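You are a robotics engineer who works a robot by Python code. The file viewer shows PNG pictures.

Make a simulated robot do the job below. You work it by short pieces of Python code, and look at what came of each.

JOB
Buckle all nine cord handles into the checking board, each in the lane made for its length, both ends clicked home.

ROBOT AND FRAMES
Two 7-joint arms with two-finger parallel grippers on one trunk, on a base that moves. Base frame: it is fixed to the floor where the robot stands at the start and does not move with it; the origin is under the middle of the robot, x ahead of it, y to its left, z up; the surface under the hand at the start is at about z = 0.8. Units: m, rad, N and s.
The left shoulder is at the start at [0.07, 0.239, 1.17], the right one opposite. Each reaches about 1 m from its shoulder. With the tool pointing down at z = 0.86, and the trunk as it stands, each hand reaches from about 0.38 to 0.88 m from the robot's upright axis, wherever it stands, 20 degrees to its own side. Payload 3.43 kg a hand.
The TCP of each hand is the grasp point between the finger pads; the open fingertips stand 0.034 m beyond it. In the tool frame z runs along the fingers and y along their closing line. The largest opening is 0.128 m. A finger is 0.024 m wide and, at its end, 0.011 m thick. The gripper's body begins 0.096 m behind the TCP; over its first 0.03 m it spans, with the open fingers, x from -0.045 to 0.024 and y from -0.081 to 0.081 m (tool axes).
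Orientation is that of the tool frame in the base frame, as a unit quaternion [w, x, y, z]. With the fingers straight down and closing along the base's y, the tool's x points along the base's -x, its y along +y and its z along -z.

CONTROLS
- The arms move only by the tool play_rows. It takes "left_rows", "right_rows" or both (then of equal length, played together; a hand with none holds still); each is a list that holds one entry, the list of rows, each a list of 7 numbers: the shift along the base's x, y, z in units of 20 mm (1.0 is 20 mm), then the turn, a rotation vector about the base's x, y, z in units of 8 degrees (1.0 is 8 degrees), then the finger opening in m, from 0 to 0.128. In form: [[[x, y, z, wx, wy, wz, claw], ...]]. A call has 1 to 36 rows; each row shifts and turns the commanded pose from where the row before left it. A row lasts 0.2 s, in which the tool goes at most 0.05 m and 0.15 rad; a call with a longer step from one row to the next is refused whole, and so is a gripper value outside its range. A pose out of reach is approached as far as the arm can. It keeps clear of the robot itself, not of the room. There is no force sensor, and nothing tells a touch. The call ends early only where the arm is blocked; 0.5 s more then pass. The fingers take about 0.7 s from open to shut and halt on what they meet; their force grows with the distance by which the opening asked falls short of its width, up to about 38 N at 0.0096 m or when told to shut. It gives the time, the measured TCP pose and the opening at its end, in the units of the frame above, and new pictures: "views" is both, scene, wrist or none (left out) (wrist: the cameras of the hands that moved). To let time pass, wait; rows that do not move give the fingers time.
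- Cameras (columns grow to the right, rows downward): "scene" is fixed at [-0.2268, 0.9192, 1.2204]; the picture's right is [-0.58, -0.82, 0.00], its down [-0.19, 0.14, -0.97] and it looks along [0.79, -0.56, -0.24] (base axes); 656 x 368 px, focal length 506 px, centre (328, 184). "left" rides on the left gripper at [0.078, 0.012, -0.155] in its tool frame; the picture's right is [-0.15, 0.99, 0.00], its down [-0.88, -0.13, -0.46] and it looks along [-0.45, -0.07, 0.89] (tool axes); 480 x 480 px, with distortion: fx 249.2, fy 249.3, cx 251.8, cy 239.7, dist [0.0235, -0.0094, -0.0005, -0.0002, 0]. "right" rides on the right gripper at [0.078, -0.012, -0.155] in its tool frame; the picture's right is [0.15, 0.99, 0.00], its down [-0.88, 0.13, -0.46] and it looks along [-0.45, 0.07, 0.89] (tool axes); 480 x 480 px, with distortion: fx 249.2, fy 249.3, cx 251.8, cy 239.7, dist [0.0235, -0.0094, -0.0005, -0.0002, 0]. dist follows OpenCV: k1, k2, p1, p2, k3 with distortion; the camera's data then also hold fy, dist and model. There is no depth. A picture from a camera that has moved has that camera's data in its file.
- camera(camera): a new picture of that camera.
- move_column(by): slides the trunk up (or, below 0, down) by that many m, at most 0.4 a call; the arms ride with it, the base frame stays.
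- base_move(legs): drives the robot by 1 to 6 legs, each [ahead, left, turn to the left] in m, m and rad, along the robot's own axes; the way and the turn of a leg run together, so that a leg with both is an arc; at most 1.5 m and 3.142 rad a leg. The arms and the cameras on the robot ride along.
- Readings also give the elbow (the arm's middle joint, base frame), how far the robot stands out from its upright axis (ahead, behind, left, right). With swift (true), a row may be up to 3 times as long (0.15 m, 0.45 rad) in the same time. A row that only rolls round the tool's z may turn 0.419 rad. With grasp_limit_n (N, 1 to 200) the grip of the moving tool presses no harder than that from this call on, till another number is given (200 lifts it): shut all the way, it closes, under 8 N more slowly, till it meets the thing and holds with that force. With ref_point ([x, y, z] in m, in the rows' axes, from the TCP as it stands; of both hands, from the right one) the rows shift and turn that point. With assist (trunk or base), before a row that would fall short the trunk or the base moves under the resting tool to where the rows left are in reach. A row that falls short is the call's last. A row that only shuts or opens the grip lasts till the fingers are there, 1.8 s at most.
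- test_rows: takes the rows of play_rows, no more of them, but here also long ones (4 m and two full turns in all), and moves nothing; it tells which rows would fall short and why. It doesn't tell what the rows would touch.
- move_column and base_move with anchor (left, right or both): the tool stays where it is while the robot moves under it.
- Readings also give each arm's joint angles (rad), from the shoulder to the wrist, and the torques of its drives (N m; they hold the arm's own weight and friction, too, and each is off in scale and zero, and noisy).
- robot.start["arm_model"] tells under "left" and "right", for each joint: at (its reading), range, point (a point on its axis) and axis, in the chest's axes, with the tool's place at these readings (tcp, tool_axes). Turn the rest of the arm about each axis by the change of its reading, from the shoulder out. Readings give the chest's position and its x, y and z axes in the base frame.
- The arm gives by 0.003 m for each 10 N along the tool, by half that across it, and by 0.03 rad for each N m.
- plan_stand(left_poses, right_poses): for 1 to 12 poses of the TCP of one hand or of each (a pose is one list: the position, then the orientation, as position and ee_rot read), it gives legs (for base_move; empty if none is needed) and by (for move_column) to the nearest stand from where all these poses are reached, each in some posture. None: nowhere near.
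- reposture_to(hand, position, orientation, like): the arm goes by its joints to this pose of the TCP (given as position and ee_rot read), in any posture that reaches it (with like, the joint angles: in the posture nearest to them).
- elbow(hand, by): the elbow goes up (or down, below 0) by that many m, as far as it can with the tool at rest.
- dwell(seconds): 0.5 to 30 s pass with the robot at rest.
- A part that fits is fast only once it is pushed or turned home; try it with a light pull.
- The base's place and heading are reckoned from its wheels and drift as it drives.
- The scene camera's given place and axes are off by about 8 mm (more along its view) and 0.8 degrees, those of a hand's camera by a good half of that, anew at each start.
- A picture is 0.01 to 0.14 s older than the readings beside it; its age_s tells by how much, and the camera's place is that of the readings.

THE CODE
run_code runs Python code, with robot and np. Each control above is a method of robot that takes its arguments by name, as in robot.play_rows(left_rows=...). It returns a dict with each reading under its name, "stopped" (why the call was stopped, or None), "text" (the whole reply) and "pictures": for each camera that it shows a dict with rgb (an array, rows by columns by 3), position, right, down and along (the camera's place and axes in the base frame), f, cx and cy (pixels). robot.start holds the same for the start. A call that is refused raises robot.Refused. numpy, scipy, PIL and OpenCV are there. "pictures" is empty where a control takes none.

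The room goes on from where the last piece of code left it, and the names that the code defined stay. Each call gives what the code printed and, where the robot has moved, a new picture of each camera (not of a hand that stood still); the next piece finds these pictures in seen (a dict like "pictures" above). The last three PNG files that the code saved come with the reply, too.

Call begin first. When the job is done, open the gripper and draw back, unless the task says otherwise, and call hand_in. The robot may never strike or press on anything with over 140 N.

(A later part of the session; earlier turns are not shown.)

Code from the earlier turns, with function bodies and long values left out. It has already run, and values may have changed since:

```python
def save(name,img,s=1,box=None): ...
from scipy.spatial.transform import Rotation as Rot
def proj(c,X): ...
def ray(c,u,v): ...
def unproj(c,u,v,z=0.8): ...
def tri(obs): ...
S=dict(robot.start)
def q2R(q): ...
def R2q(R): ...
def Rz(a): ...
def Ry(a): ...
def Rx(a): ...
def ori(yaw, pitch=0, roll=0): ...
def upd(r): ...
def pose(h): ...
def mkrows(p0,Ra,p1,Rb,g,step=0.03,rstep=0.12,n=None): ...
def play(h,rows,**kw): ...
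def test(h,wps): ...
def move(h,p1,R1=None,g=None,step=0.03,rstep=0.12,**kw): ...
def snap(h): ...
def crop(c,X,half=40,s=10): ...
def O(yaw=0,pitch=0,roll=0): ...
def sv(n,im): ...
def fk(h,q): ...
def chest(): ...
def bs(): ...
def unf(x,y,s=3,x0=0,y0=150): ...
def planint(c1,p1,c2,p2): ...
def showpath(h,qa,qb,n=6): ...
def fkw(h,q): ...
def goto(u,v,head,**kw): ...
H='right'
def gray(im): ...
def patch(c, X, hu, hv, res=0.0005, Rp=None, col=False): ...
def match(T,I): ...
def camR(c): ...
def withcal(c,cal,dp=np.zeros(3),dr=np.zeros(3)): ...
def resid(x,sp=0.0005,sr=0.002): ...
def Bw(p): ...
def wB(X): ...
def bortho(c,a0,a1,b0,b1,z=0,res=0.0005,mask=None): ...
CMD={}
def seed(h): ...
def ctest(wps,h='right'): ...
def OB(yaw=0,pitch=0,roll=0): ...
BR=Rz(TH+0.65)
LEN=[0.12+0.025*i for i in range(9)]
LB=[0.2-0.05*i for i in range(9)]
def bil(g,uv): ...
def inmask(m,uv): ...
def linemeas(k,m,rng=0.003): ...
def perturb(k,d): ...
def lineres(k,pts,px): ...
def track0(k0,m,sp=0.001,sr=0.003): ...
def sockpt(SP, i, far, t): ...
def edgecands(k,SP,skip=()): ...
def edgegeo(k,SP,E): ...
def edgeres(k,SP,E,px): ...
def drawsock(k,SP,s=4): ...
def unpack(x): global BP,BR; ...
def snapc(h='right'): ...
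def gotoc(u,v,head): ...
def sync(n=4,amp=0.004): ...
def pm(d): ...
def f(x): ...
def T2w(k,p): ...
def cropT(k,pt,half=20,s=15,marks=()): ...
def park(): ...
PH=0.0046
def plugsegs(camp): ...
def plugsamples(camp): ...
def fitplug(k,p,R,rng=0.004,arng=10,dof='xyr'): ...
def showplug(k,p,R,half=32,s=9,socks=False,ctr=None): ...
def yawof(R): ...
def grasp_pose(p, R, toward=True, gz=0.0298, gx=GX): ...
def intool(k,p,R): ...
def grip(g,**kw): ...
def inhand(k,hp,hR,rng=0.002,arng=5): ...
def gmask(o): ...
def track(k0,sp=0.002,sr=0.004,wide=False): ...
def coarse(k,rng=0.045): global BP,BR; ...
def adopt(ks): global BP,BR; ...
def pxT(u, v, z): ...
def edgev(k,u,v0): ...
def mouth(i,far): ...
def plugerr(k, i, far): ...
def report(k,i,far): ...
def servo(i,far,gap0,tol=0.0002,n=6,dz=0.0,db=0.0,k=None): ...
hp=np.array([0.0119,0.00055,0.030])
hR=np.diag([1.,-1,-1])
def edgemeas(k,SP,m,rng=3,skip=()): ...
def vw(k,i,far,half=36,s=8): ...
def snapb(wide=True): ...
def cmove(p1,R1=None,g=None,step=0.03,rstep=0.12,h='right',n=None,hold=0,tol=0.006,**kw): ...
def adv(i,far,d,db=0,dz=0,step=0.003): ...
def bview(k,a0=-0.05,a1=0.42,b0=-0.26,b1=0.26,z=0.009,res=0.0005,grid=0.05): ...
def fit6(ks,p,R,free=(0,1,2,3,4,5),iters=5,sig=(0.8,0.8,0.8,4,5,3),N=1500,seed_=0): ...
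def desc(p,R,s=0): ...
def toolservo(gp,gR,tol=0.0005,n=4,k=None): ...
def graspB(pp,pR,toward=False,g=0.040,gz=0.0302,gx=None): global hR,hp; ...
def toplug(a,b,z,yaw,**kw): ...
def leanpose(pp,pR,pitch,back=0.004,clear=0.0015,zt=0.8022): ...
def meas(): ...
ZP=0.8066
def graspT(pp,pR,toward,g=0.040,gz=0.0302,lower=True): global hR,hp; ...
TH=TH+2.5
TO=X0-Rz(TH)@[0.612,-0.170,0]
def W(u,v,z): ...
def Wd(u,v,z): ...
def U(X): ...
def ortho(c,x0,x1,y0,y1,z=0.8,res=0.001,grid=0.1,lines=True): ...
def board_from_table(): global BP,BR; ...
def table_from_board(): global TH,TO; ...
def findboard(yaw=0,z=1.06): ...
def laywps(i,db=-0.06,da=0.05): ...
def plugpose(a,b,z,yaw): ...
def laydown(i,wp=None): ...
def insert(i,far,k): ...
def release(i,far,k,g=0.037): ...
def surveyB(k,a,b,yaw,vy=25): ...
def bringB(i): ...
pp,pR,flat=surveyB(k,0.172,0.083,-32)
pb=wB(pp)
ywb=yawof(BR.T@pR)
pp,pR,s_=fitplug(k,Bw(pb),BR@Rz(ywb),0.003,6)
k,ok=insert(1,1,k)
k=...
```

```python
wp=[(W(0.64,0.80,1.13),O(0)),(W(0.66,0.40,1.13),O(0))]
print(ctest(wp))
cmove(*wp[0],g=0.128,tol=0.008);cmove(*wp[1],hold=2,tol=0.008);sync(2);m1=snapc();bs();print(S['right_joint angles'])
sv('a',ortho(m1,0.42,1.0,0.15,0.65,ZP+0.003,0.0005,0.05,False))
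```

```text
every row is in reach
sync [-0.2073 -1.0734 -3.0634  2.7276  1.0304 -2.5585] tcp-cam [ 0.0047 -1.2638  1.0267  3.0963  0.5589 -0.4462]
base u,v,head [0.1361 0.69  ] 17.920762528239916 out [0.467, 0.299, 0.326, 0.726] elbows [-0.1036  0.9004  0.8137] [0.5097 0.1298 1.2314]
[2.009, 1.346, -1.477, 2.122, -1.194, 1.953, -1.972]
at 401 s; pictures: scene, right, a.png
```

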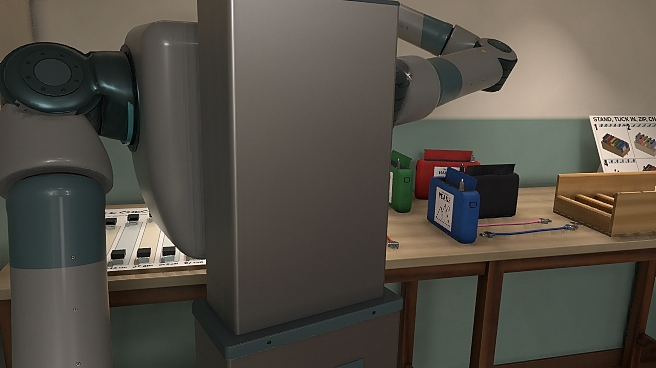

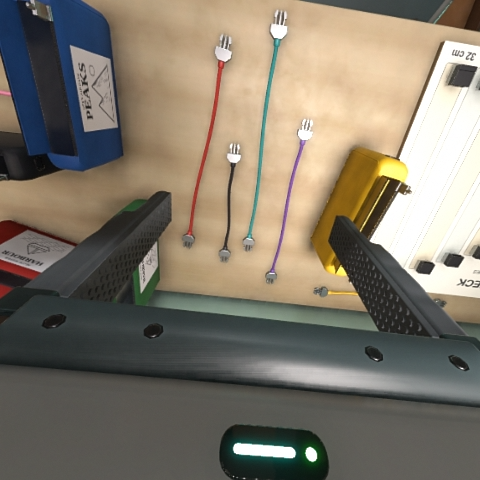

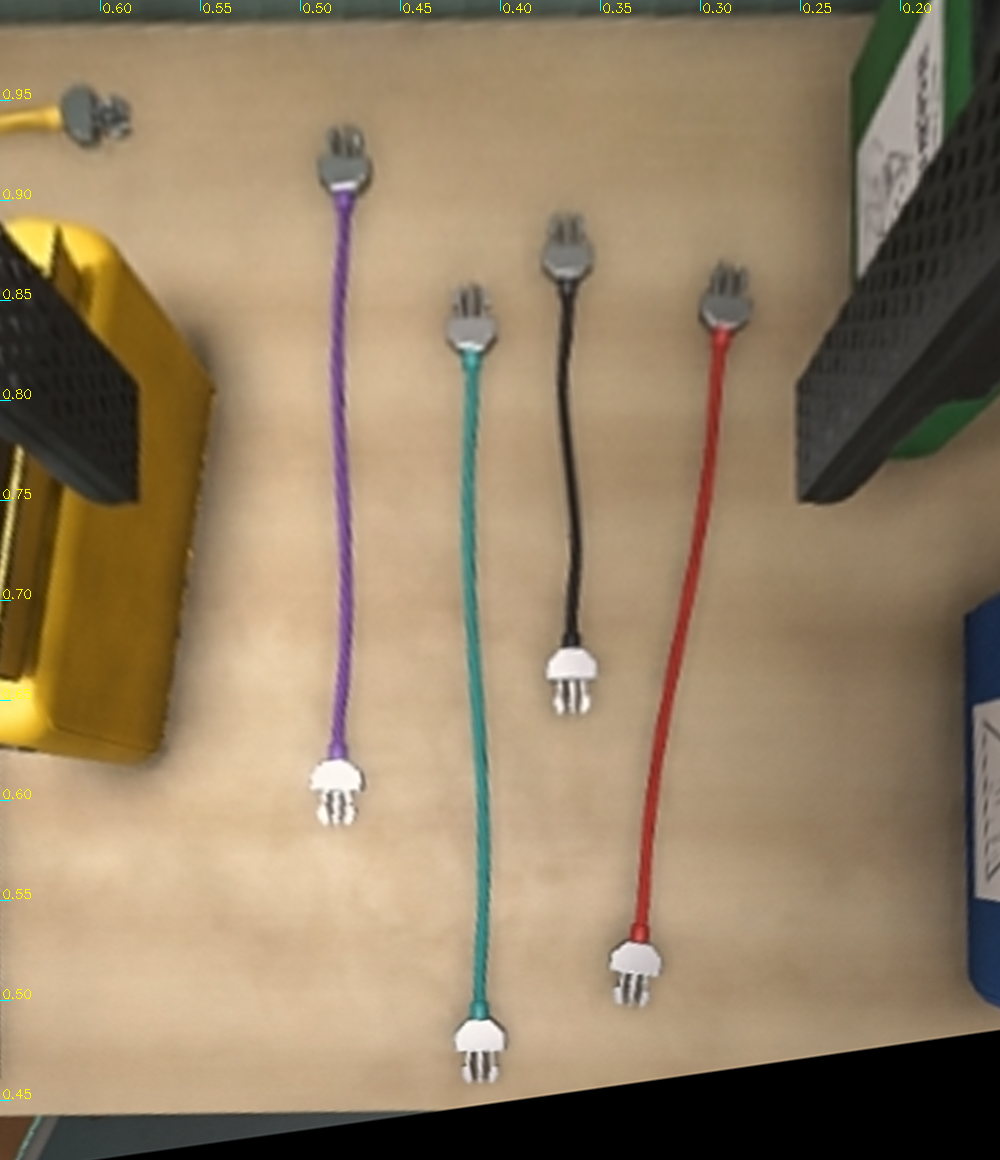

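```python
pp,pR,s_=fitplug(m1,W(0.660,0.364,ZP),Rz(TH+180),0.004,8);print(U(pp),yawof(pR)-TH,s_)
gp,gR=grasp_pose(pp,pR,True)
print(ctest([(gp+[0,0,0.1],gR),(gp,gR),(W(0.70,0.364,1.10),gR),(W(0.70,0.40,1.27),gR),(W(0.66,0.85,1.27),gR)]))
cmove(gp+[0,0,0.1],gR,g=0.04);bs()
k=graspT(pp,pR,True);bs()
```

```text
[0.6608 0.3644 0.8066] 181.0 2.175626469704941
every row is in reach
base u,v,head [0.1361 0.69  ] 17.920762528239916 out [0.466, 0.299, 0.326, 0.74] elbows [-0.1036  0.9004  0.8137] [0.4623 0.1017 1.1726]
before [13.1153 -0.0303 30.0659] off [ 0.3182  1.1242 -0.2461] [0.5574 0.3887 0.5748]
opening 0.0247
in hand [12.6136  0.5737 29.9211] len check at [0.6595 0.3654 0.8066]
base u,v,head [0.1361 0.69  ] 17.920762528239916 out [0.466, 0.299, 0.326, 0.738] elbows [-0.1036  0.9004  0.8137] [0.4758 0.102  1.1547]
at 408 s; pictures: scene, right, a.png
```

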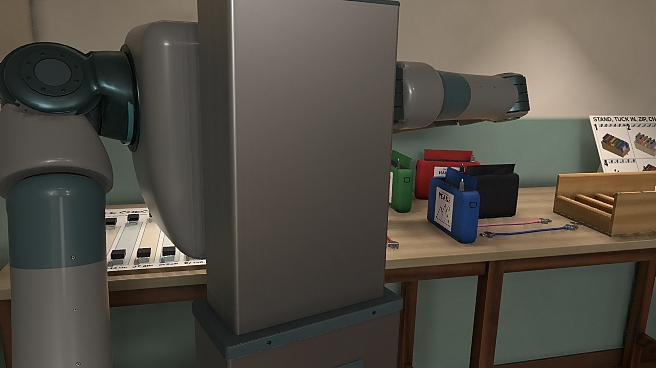

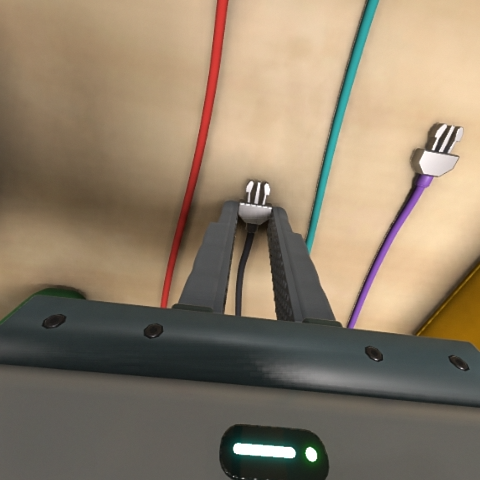

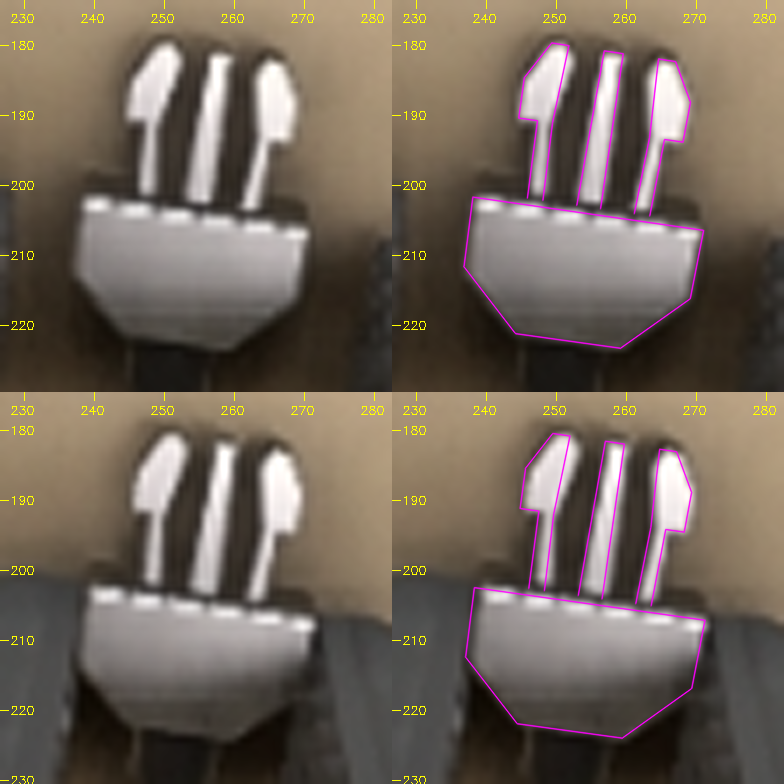

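```python
hp[1]=0.00045
cmove(W(0.70,0.364,0.95),step=0.015);cmove(W(0.74,0.364,1.10),step=0.015);cmove(W(0.70,0.40,1.27),O(0),step=0.02)
cmove(W(0.66,0.85,1.27),step=0.025,tol=0.008)
cmove(Bw([0.14,0.03,0.27]),OB(0),step=0.02,hold=5,tol=0.008);k=snapb();print(k['info']);adopt([k]);table_from_board()
k=laydown(2)
```

```text
lag [-1.7  0.2 -1.5] [-5.9  0.   1.7] | 0/0 med nan/-1.00 sd [2. 2. 2.]
board [0.5127 0.8935 0.8178] 0.5503129445140615
every row is in reach
gap 20.39 tip db 0.67 dz 4.00  rot [-0.33 -0.12  0.06] | lag [-0.7  1.   4. ] [-5.8 -2.1  1. ] | 172/60 med 0.07/0.16 sd [0.08 0.05 0.05]
gap 20.86 tip db -0.03 dz -0.03  rot [0.18 0.34 0.02] | lag [0.4 0.9 3.8] [-2.6  3.8  1.4] | 159/59 med 0.07/0.14 sd [0.07 0.05 0.05]
gap 20.15 tip db 0.24 dz -0.31  rot [ 0.02 -0.13  0.01] | lag [0.5 1.2 3.5] [-2.2  1.6  1.5] | 165/60 med 0.07/0.16 sd [0.07 0.05 0.05]
gap 19.27 tip db -0.32 dz 0.70  rot [ 0.04 -0.13  0.01] | lag [-0.3  0.8  4.3] [-1.9  1.5  1.6] | 163/58 med 0.08/0.15 sd [0.07 0.05 0.05]
[1.885, -0.206, -2.115, 1.632, -1.246, 0.97, -1.192]
at 440 s; pictures: scene, right, b.png, a.png
```

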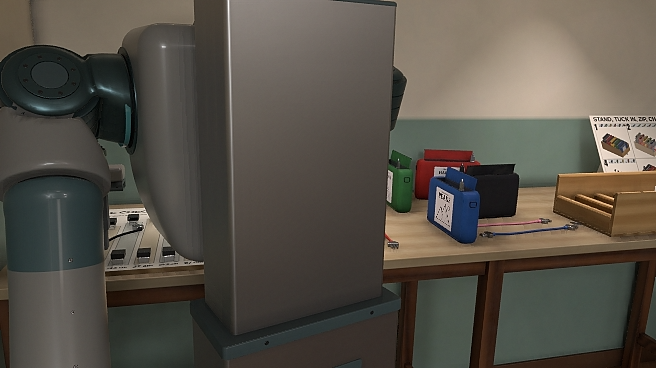

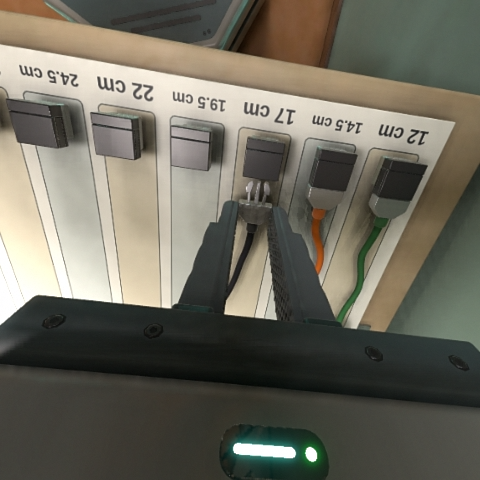

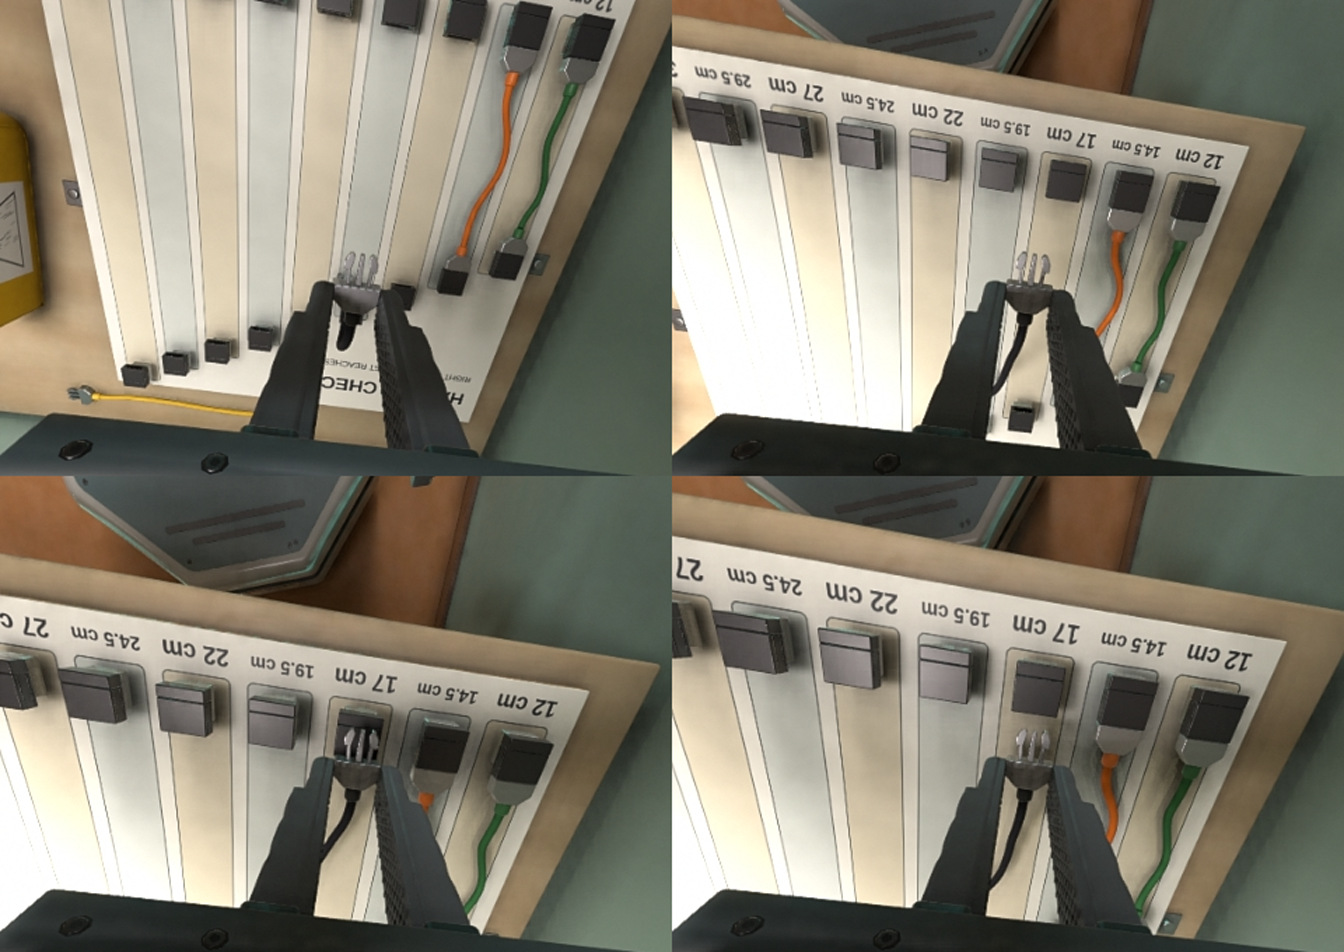

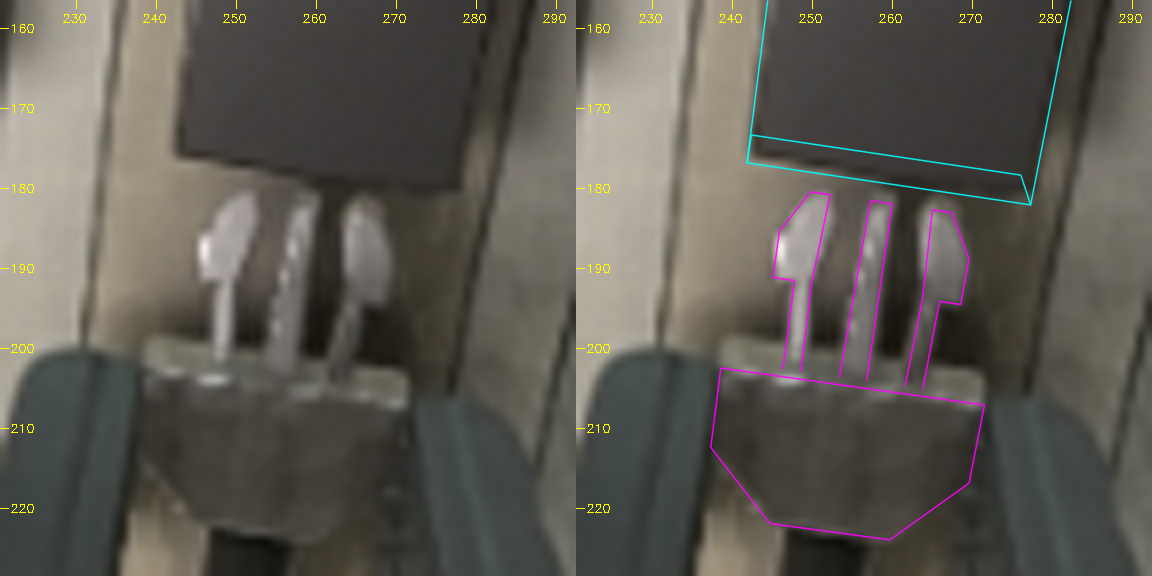

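```python
_ad=adopt
def adopt(ks):
    if all(' 0/0' not in k['info'] for k in ks):_ad(ks)
    else:print('not adopted')
def lookB(i):
    L=LEN[i];cmove(Bw([L+0.005,LB[i]-0.07,0.14]),OB(-25),g=0.08,hold=2,tol=0.008);k=snapb();print(k['info'])
    sv('b',bview(k,L-0.10,L+0.14,LB[i]-0.17,LB[i]+0.08,res=0.0004,grid=0.02));return k
k=servo(2,0,0.020,n=3,tol=0.0004,k=k)
k,ok=insert(2,0,k)
if ok: release(2,0,k);k=lookB(2)
```

```text
gap 19.27 tip db -0.32 dz 0.70  rot [ 0.04 -0.13  0.01] | lag [-0.3  0.8  4.3] [-1.9  1.5  1.6] | 163/58 med 0.08/0.15 sd [0.07 0.05 0.05]
gap 19.66 tip db -0.20 dz -0.33  rot [ 0.02 -0.11  0.02] | lag [-0.6  0.6  4. ] [-2.3  1.9  1.6] | 160/58 med 0.08/0.15 sd [0.07 0.05 0.05]
gap 15.71 tip db 1.16 dz -1.40  rot [ 0.01 -0.12  0.01] | lag [0.4 2.  2.9] [-2.5  1.7  1.6] | 155/59 med 0.08/0.15 sd [0.07 0.06 0.05]
   torq [25.33, 3.08, 7.77, -3.37, 0.02, -0.19, 0.08] 0.0247
gap 11.21 tip db 0.29 dz -0.35  rot [-0.02 -0.28 -0.01] | lag [0.8 1.1 4. ] [-3.  -1.   1.2] | 146/54 med 0.08/0.17 sd [0.08 0.05 0.06]
   torq [24.49, 1.51, 9.23, -1.73, 0.51, -0.34, 0.07] 0.0247
gap 5.37 tip db 0.32 dz -0.31  rot [-0.18 -0.61 -0.05] | lag [1.8 1.2 4.3] [-5.8 -6.8  0.5] | 143/47 med 0.08/0.16 sd [0.12 0.06 0.06]
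   torq [23.44, -1.02, 10.04, -1.49, 0.92, -0.94, 0.12] 0.0247
gap 3.35 tip db 0.31 dz -0.30  rot [-0.07 -1.17 -0.16] | lag [4.5 1.1 4.5] [ -3.8 -16.6  -1.5] | 140/39 med 0.07/0.10 sd [0.08 0.06 0.06]
   torq [21.12, -3.03, 12.49, 1.85, 2.44, -1.47, 0.03] 0.0247
gap 1.03 tip db 0.15 dz -0.22  rot [ 0.01 -1.13 -0.22] | lag [6.2 0.8 4.6] [ -2.5 -15.8  -2.6] | 137/55 med 0.08/0.11 sd [0.07 0.06 0.06]
   torq [19.58, -3.04, 11.47, 1.81, 2.52, -1.3, 0.0] 0.0247
gap 0.40 tip db 0.13 dz -0.24  rot [-0.05 -1.41 -0.18] | lag [8.4 0.9 4.7] [ -3.5 -20.8  -1.8] | 137/56 med 0.08/0.11 sd [0.07 0.06 0.06]
   torq [19.58, -4.93, 12.68, 2.93, 2.93, -2.02, 0.1] 0.0247
gap 0.32 tip db 0.13 dz -0.28  rot [ 0.07 -1.75 -0.21] | lag [10.1  0.8  4.9] [ -1.4 -26.7  -2.4] | 135/59 med 0.07/0.12 sd [0.07 0.06 0.06]
   torq [18.21, -6.22, 13.86, 4.38, 4.0, -2.07, 0.13] 0.0247
gap 0.47 tip db 0.11 dz -0.05  rot [-0.12  0.4   0.11] | lag [-4.9  1.   4. ] [-4.7 10.8  3.3] | 130/52 med 0.08/0.14 sd [0.07 0.06 0.06]
   torq [28.0, 7.27, 5.69, -6.5, -1.79, 1.04, -0.01] 0.0247
pull test True gap change 0.15720745377224127 lag -4.211189358325845
lag [0.3 0.9 4. ] [-3.8  6.3  3.2] | 455/98 med 0.05/0.13 sd [0.13 0.06 0.06]
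at 453 s; pictures: scene, right, a.png, b.png
```

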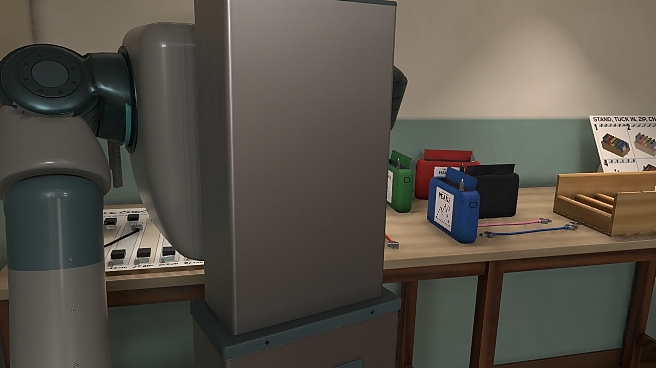

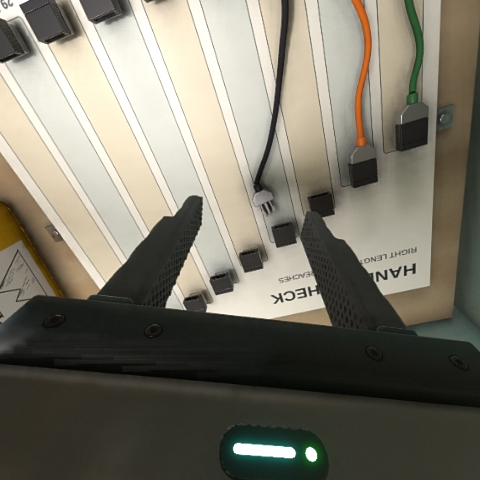

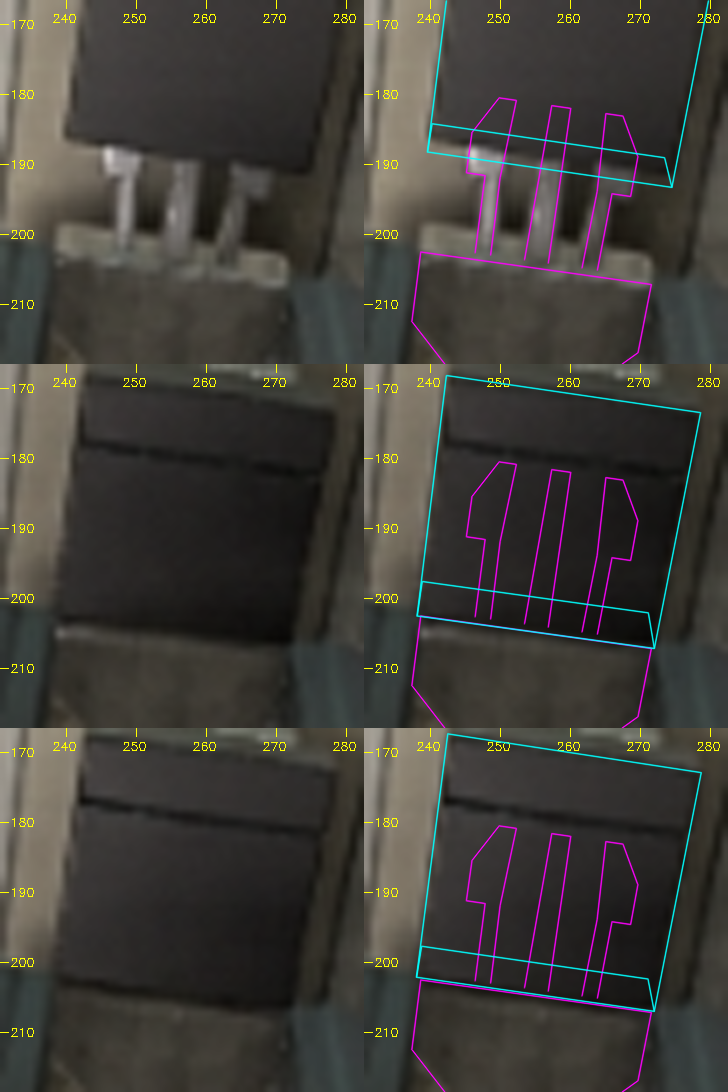

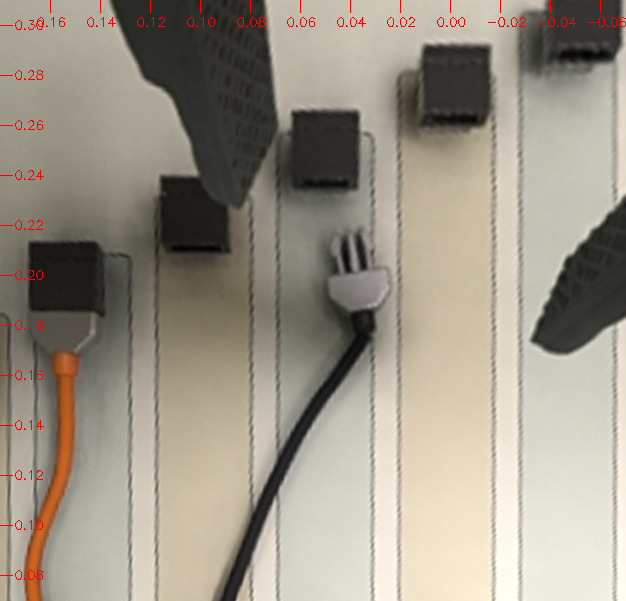

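```python
pp,pR,flat=surveyB(k,0.202,0.038,9,vy=-35)
if flat:
    k=graspB(pp,pR);hp[1]=0.00045;k=bringB(2)
```

```text
board [0.5107 0.893  0.8139] 0.4644315542617612
plug [201.2  37.1   4.6] yaw 10.2 pitch(nose down) 0.0 roll 0.0 score 1.78
plug [201.6  37.3   4.7] yaw 10.3 pitch(nose down) -1.2 roll 0.3 score 1.59
board [0.5094 0.8931 0.8144] 0.4586251969806625
plug [201.6  37.1   4.6] yaw 10.9 pitch(nose down) 0.0 roll 0.0 score 1.45
tool err [-1.06  1.8   0.9 ] [-0.05  0.23 -0.14] lag [-0.1 -0.7  0.3] [-4.8  0.8 -1.3] | 290/43 med 0.10/0.08 sd [0.09 0.03 0.03]
tool err [ 0.3   0.08 -0.13] [ 0.01  0.22 -0.09] lag [-0.4 -0.8  0.4] [-4.1 -2.1 -0.1] | 290/40 med 0.10/0.09 sd [0.09 0.03 0.03]
opening 0.0245
plug [201.3  37.3   4.6] yaw 9.8 pitch(nose down) 0.0 roll 0.0 score 1.30
in hand [-13.8907   0.3605  30.3051] [-0.0212  0.159   1.2687] 0.0245
every row is in reach
gap 23.44 tip db -0.83 dz -0.53  rot [-0.25  0.2  -0.09] | lag [-0.3 -0.7 -0.5] [-4.4  3.5 -1.5] | 288/24 med 0.09/0.08 sd [0.12 0.04 0.06]
gap 19.87 tip db -0.49 dz -0.46  rot [-0.06  0.17 -0.11] | lag [-0.1 -1.  -0.9] [-5.5  6.5 -3.4] | 285/25 med 0.09/0.05 sd [0.11 0.04 0.05]
gap 19.90 tip db 0.72 dz 0.79  rot [ 0.2  -0.46 -0.15] | lag [-0.3 -0.3 -0.3] [-2.1 -1.5 -6.1] | 285/26 med 0.09/0.08 sd [0.12 0.04 0.06]
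gap 20.64 tip db 0.00 dz 0.46  rot [-0.23  0.19 -0.12] | lag [-0.8 -0.3  0.1] [-6.2  1.8 -8.2] | 289/25 med 0.09/0.06 sd [0.12 0.04 0.06]
[1.674, -0.066, -1.934, 1.281, -1.36, 1.253, -1.545]
at 468 s; pictures: scene, right, c.png, a.png, b.png
```

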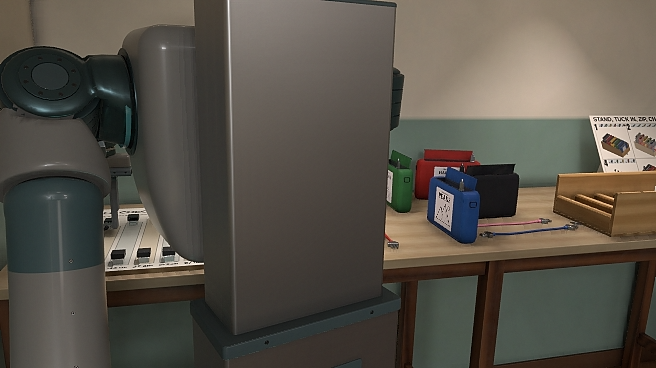

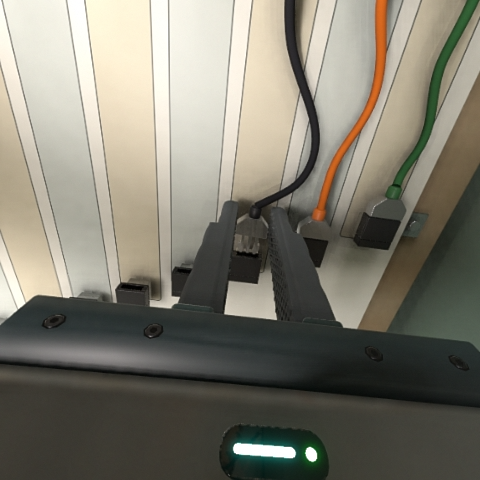

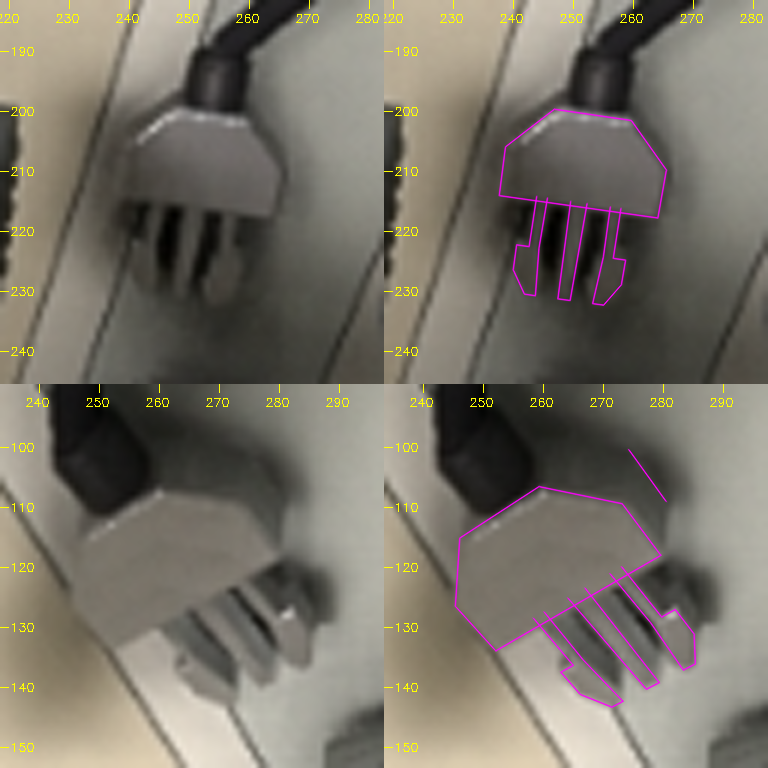

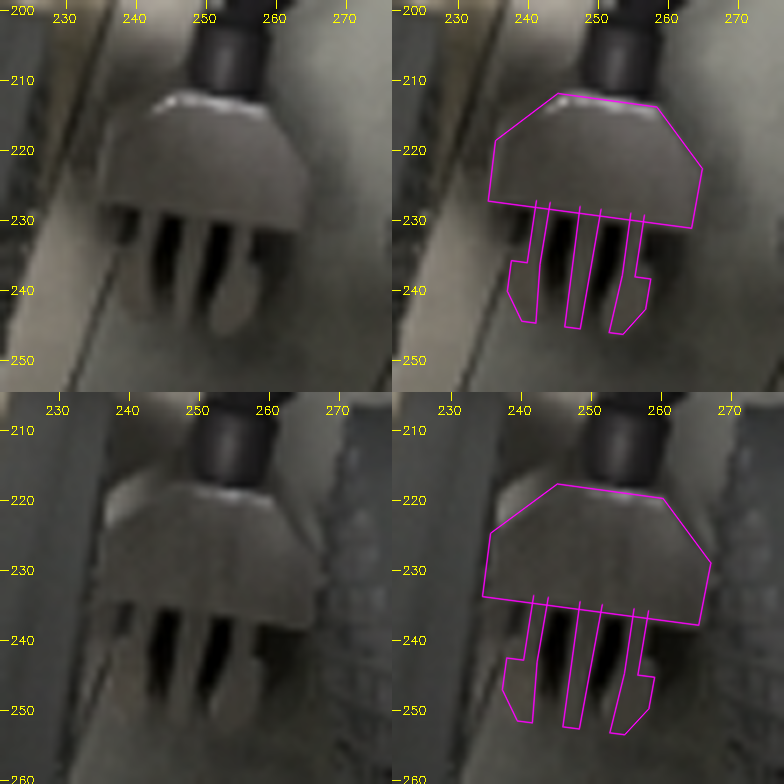

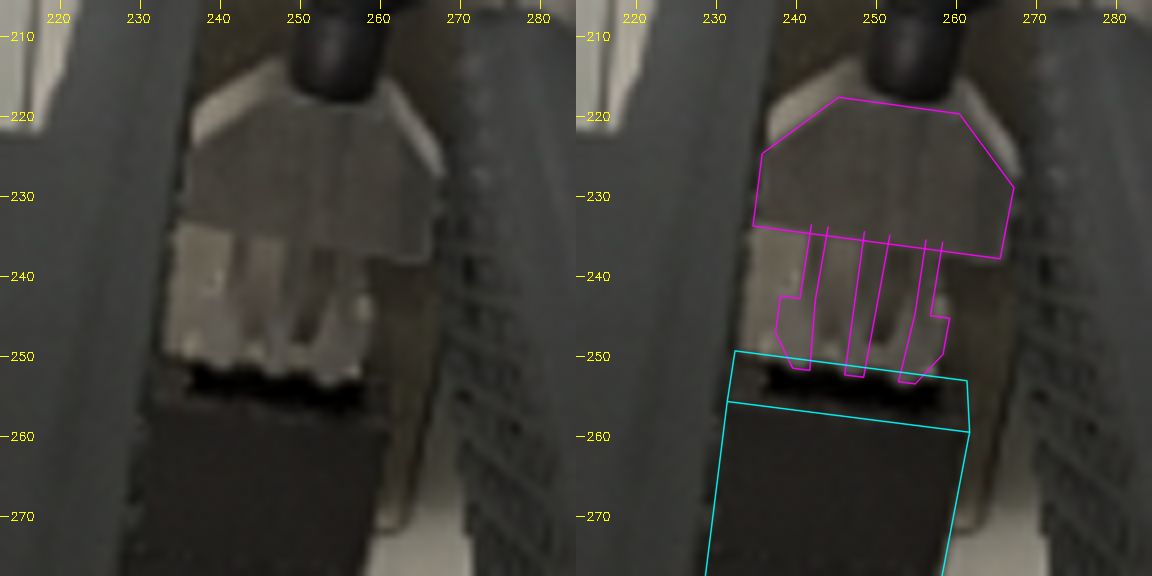

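```python
def finish(i):
    cmove(Bw([0.13+0.012*i,LB[i]*0.6,0.20]),OB(0),g=0.128,hold=2,tol=0.008);k=snapb()
    sv('b',bview(k,-0.04,0.42,-0.25,0.25,z=0.016,res=0.0006,grid=0.05));adopt([k]);table_from_board()
k,ok=insert(2,1,k)
if ok:
    release(2,1,k);finish(2)
    cmove(W(0.62,0.85,1.16),O(0),tol=0.008)
    gotoc(0.07,0.60,5);gotoc(0.06,-0.20,5);print(U(CMD[H][0]))
    cmove(W(0.58,-0.10,1.12),O(0),hold=2,tol=0.008);sync(2);m2=snapc();bs()
    sv('c',ortho(m2,0.4,0.8,-0.35,0.2,ZP+0.003,0.0005,0.05,False))
```

```text
gap 16.02 tip db 0.13 dz 0.29  rot [-0.26  0.22 -0.16] | lag [-1.2 -0.1 -0.1] [-6.7  2.4 -8.9] | 278/25 med 0.09/0.06 sd [0.12 0.04 0.06]
   torq [29.78, 1.27, 8.95, -3.25, -0.14, -0.14, 0.0] 0.0245
gap 12.64 tip db 0.03 dz -0.06  rot [-0.36  0.52 -0.08] | lag [-2.6 -0.2 -0.2] [-8.3  7.5 -7.5] | 277/31 med 0.09/0.07 sd [0.11 0.04 0.06]
   torq [31.01, 1.91, 10.1, -4.0, -0.87, -0.13, -0.02] 0.0245
gap 6.81 tip db 0.70 dz -0.13  rot [-0.38  0.81 -0.06] | lag [-3.7  0.4 -0.2] [-8.8 12.6 -7.1] | 273/30 med 0.09/0.09 sd [0.13 0.04 0.06]
   torq [33.11, 2.82, 8.35, -6.09, -1.78, -0.17, -0.03] 0.0245
gap 5.36 tip db 0.68 dz -0.17  rot [-0.3   1.16  0.06] | lag [-7.   0.3 -0. ] [-7.5 18.7 -5.1] | 270/35 med 0.10/0.08 sd [0.12 0.04 0.06]
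   torq [33.72, 6.26, 7.23, -7.86, -3.33, -0.77, 0.03] 0.0245
gap 1.18 tip db 0.59 dz -0.31  rot [-0.27  1.11  0.17] | lag [-6.9  0.2 -0.2] [-6.9 17.8 -3.1] | 259/39 med 0.09/0.06 sd [0.1  0.04 0.06]
   torq [35.12, 6.18, 6.88, -7.84, -3.38, -0.83, -0.02] 0.0245
gap 0.37 tip db 0.51 dz -0.44  rot [-0.42  1.31  0.28] | lag [-9.   0.1 -0.2] [-9.4 21.3 -1.2] | 263/41 med 0.09/0.06 sd [0.1  0.04 0.06]
   torq [35.3, 6.92, 8.04, -10.2, -4.05, -1.28, 0.01] 0.0245
gap 0.05 tip db 0.42 dz -0.76  rot [-0.57  1.7   0.19] | lag [-10.4   0.1  -0.3] [-12.1  28.   -2.8] | 264/42 med 0.09/0.08 sd [0.11 0.04 0.06]
   torq [37.79, 7.42, 6.41, -12.02, -5.42, -1.9, -0.12] 0.0245
gap 0.03 tip db 0.34 dz -0.53  rot [-0.05 -0.16  0.04] | lag [ 3.7 -0.1 -1.1] [-3.1 -4.3 -5.5] | 259/42 med 0.09/0.07 sd [0.1  0.04 0.06]
   torq [31.47, -2.94, 11.58, 0.39, 1.74, 0.13, 0.13] 0.0245
pull test True gap change -0.016822907592167757 lag -4.531247317978983
board [0.5078 0.8921 0.8134] 0.36213412466279493
base u,v,head [0.0703 0.6011] 5.015694612027959 out [0.555, 0.299, 0.326, 0.391] elbows [-0.1172  0.8565  0.8115] [0.5254 0.3119 1.3879]
base u,v,head [ 0.0454 -0.1957] 3.8124832422532293 out [0.555, 0.299, 0.327, 0.39] elbows [-0.1341  0.0614  0.8113] [ 0.4963 -0.4943  1.3872]
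[ 0.5535 -0.1622  1.16  ]
sync [-1.4094  0.5314 -1.7807 -3.7098  0.716  -2.5637] tcp-cam [ 0.175  -0.3317  0.2614 -1.1449 -4.024   0.5874]
base u,v,head [ 0.0453 -0.1957] 3.8124832422532293 out [0.583, 0.299, 0.327, 0.331] elbows [-0.1341  0.0614  0.8113] [ 0.5219 -0.4345  1.3537]
at 493 s; pictures: scene, right, left, a.png, b.png, c.png
```

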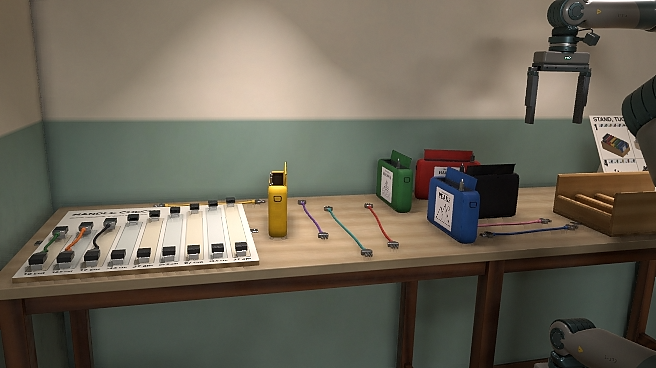

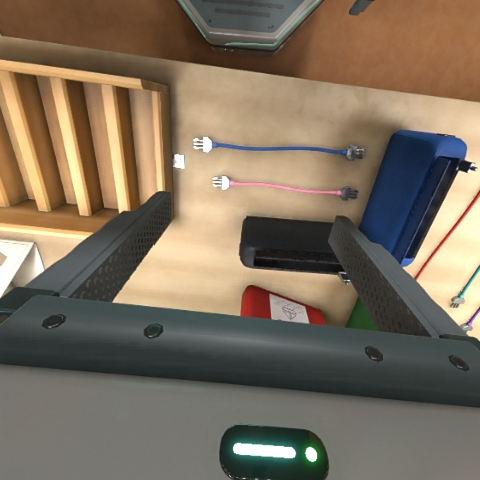

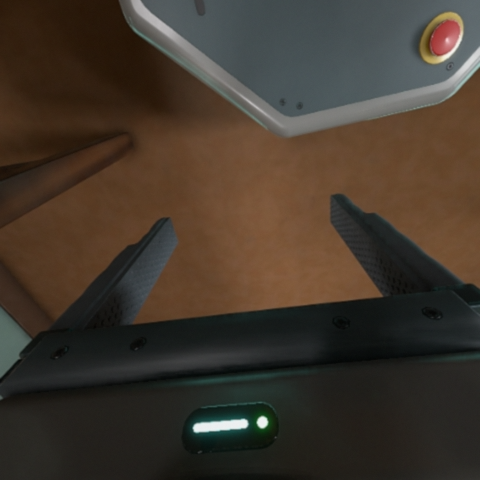

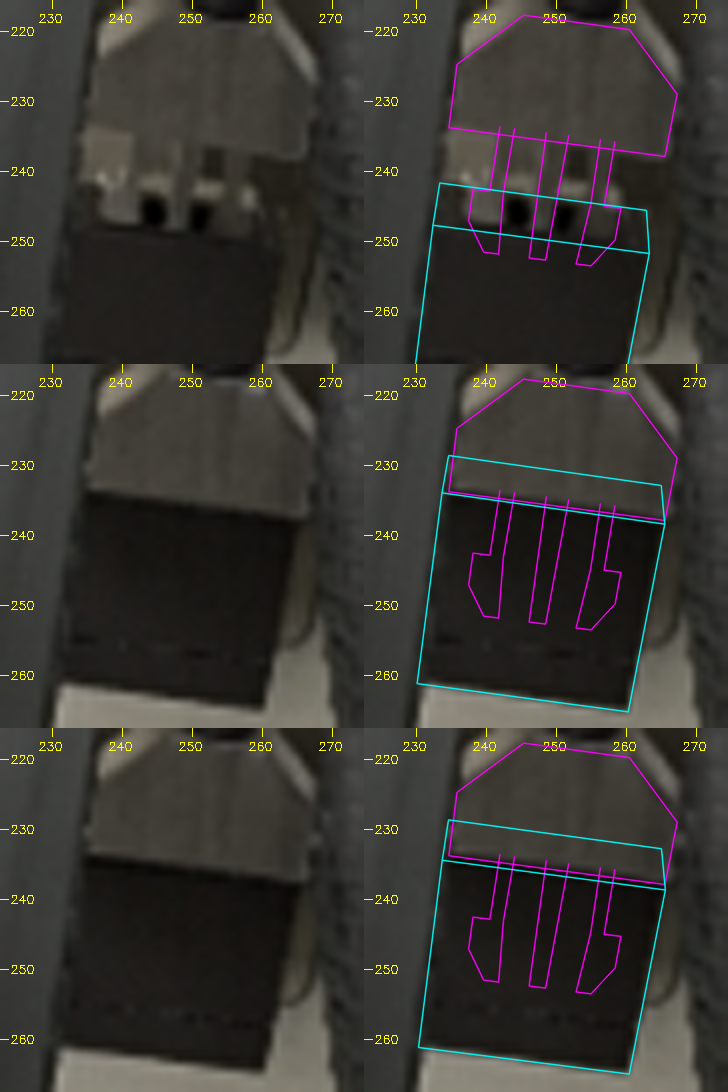

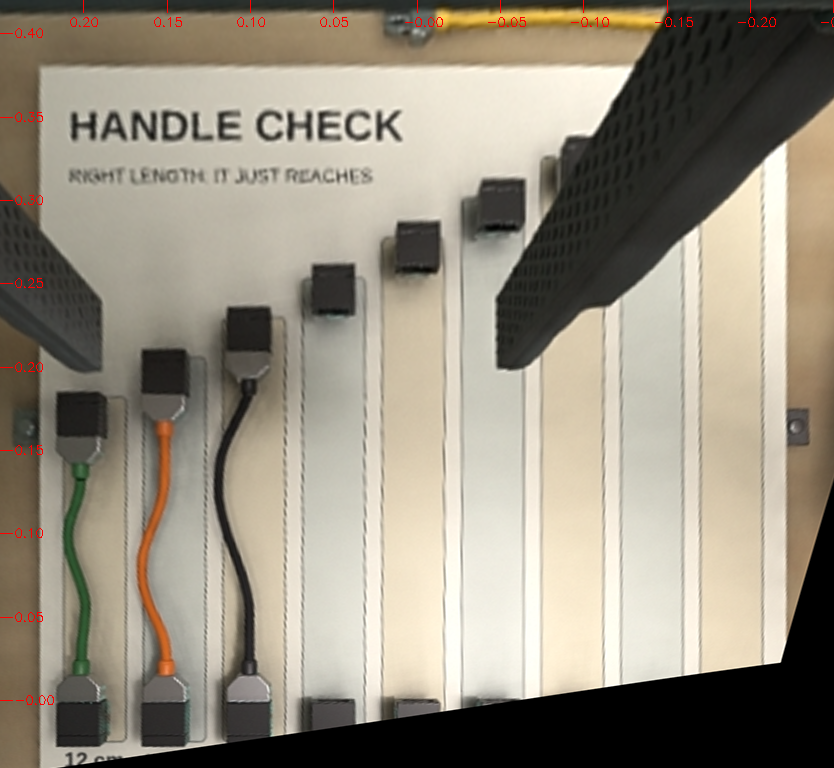

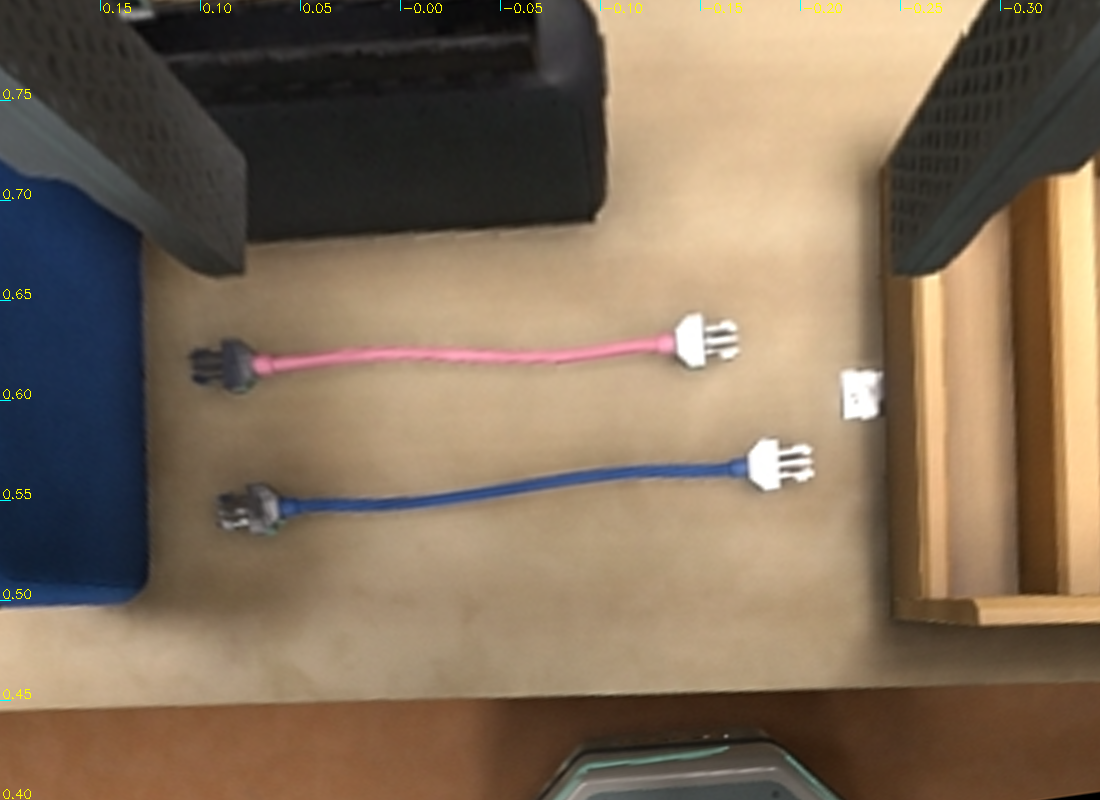

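```python
pp,pR,s_=fitplug(m2,W(0.630,-0.152,ZP),Rz(TH-88),0.004,8);print(U(pp),yawof(pR)-TH,s_)
def anchor(uv,duv,dth):
    global TH,TO
    X0=W(*uv,0);TH=TH+dth;TO=X0-Rz(TH)@[*duv,0]
anchor((0.603,-0.230),(0.583,-0.247),1.5)
gp,gR=grasp_pose(pp,pR,False)
t=ctest([(gp+[0,0,0.2],gR),(gp,gR),(W(0.58,-0.10,1.30),gR)]);print(t)
cmove(gp+[0,0,0.2],gR,g=0.04);cmove(gp+[0,0,0.08],gR,step=0.02);bs()
k=graspT(pp,pR,False);hp[1]=0.00045;bs()
```

```text
[ 0.6299 -0.1515  0.8066] -85.86 1.9600331008256637
every row is in reach
base u,v,head [ 0.0264 -0.1982] 2.3124832422532293 out [0.651, 0.299, 0.327, 0.349] elbows [-0.1468  0.0642  0.8102] [ 0.5174 -0.4523  1.2893]
before [-13.8068   0.9879  30.0734] off [1.3552 0.6841 1.6565] [0.567  0.8263 0.493 ]
opening 0.0249
in hand [-13.8701   0.6589  30.1033] len check at [ 0.6147 -0.1711  0.8066]
base u,v,head [ 0.0264 -0.1982] 2.3124832422532293 out [0.651, 0.299, 0.327, 0.335] elbows [-0.1468  0.0642  0.8102] [ 0.5329 -0.4385  1.2447]
at 504 s; pictures: scene, right, a.png
```

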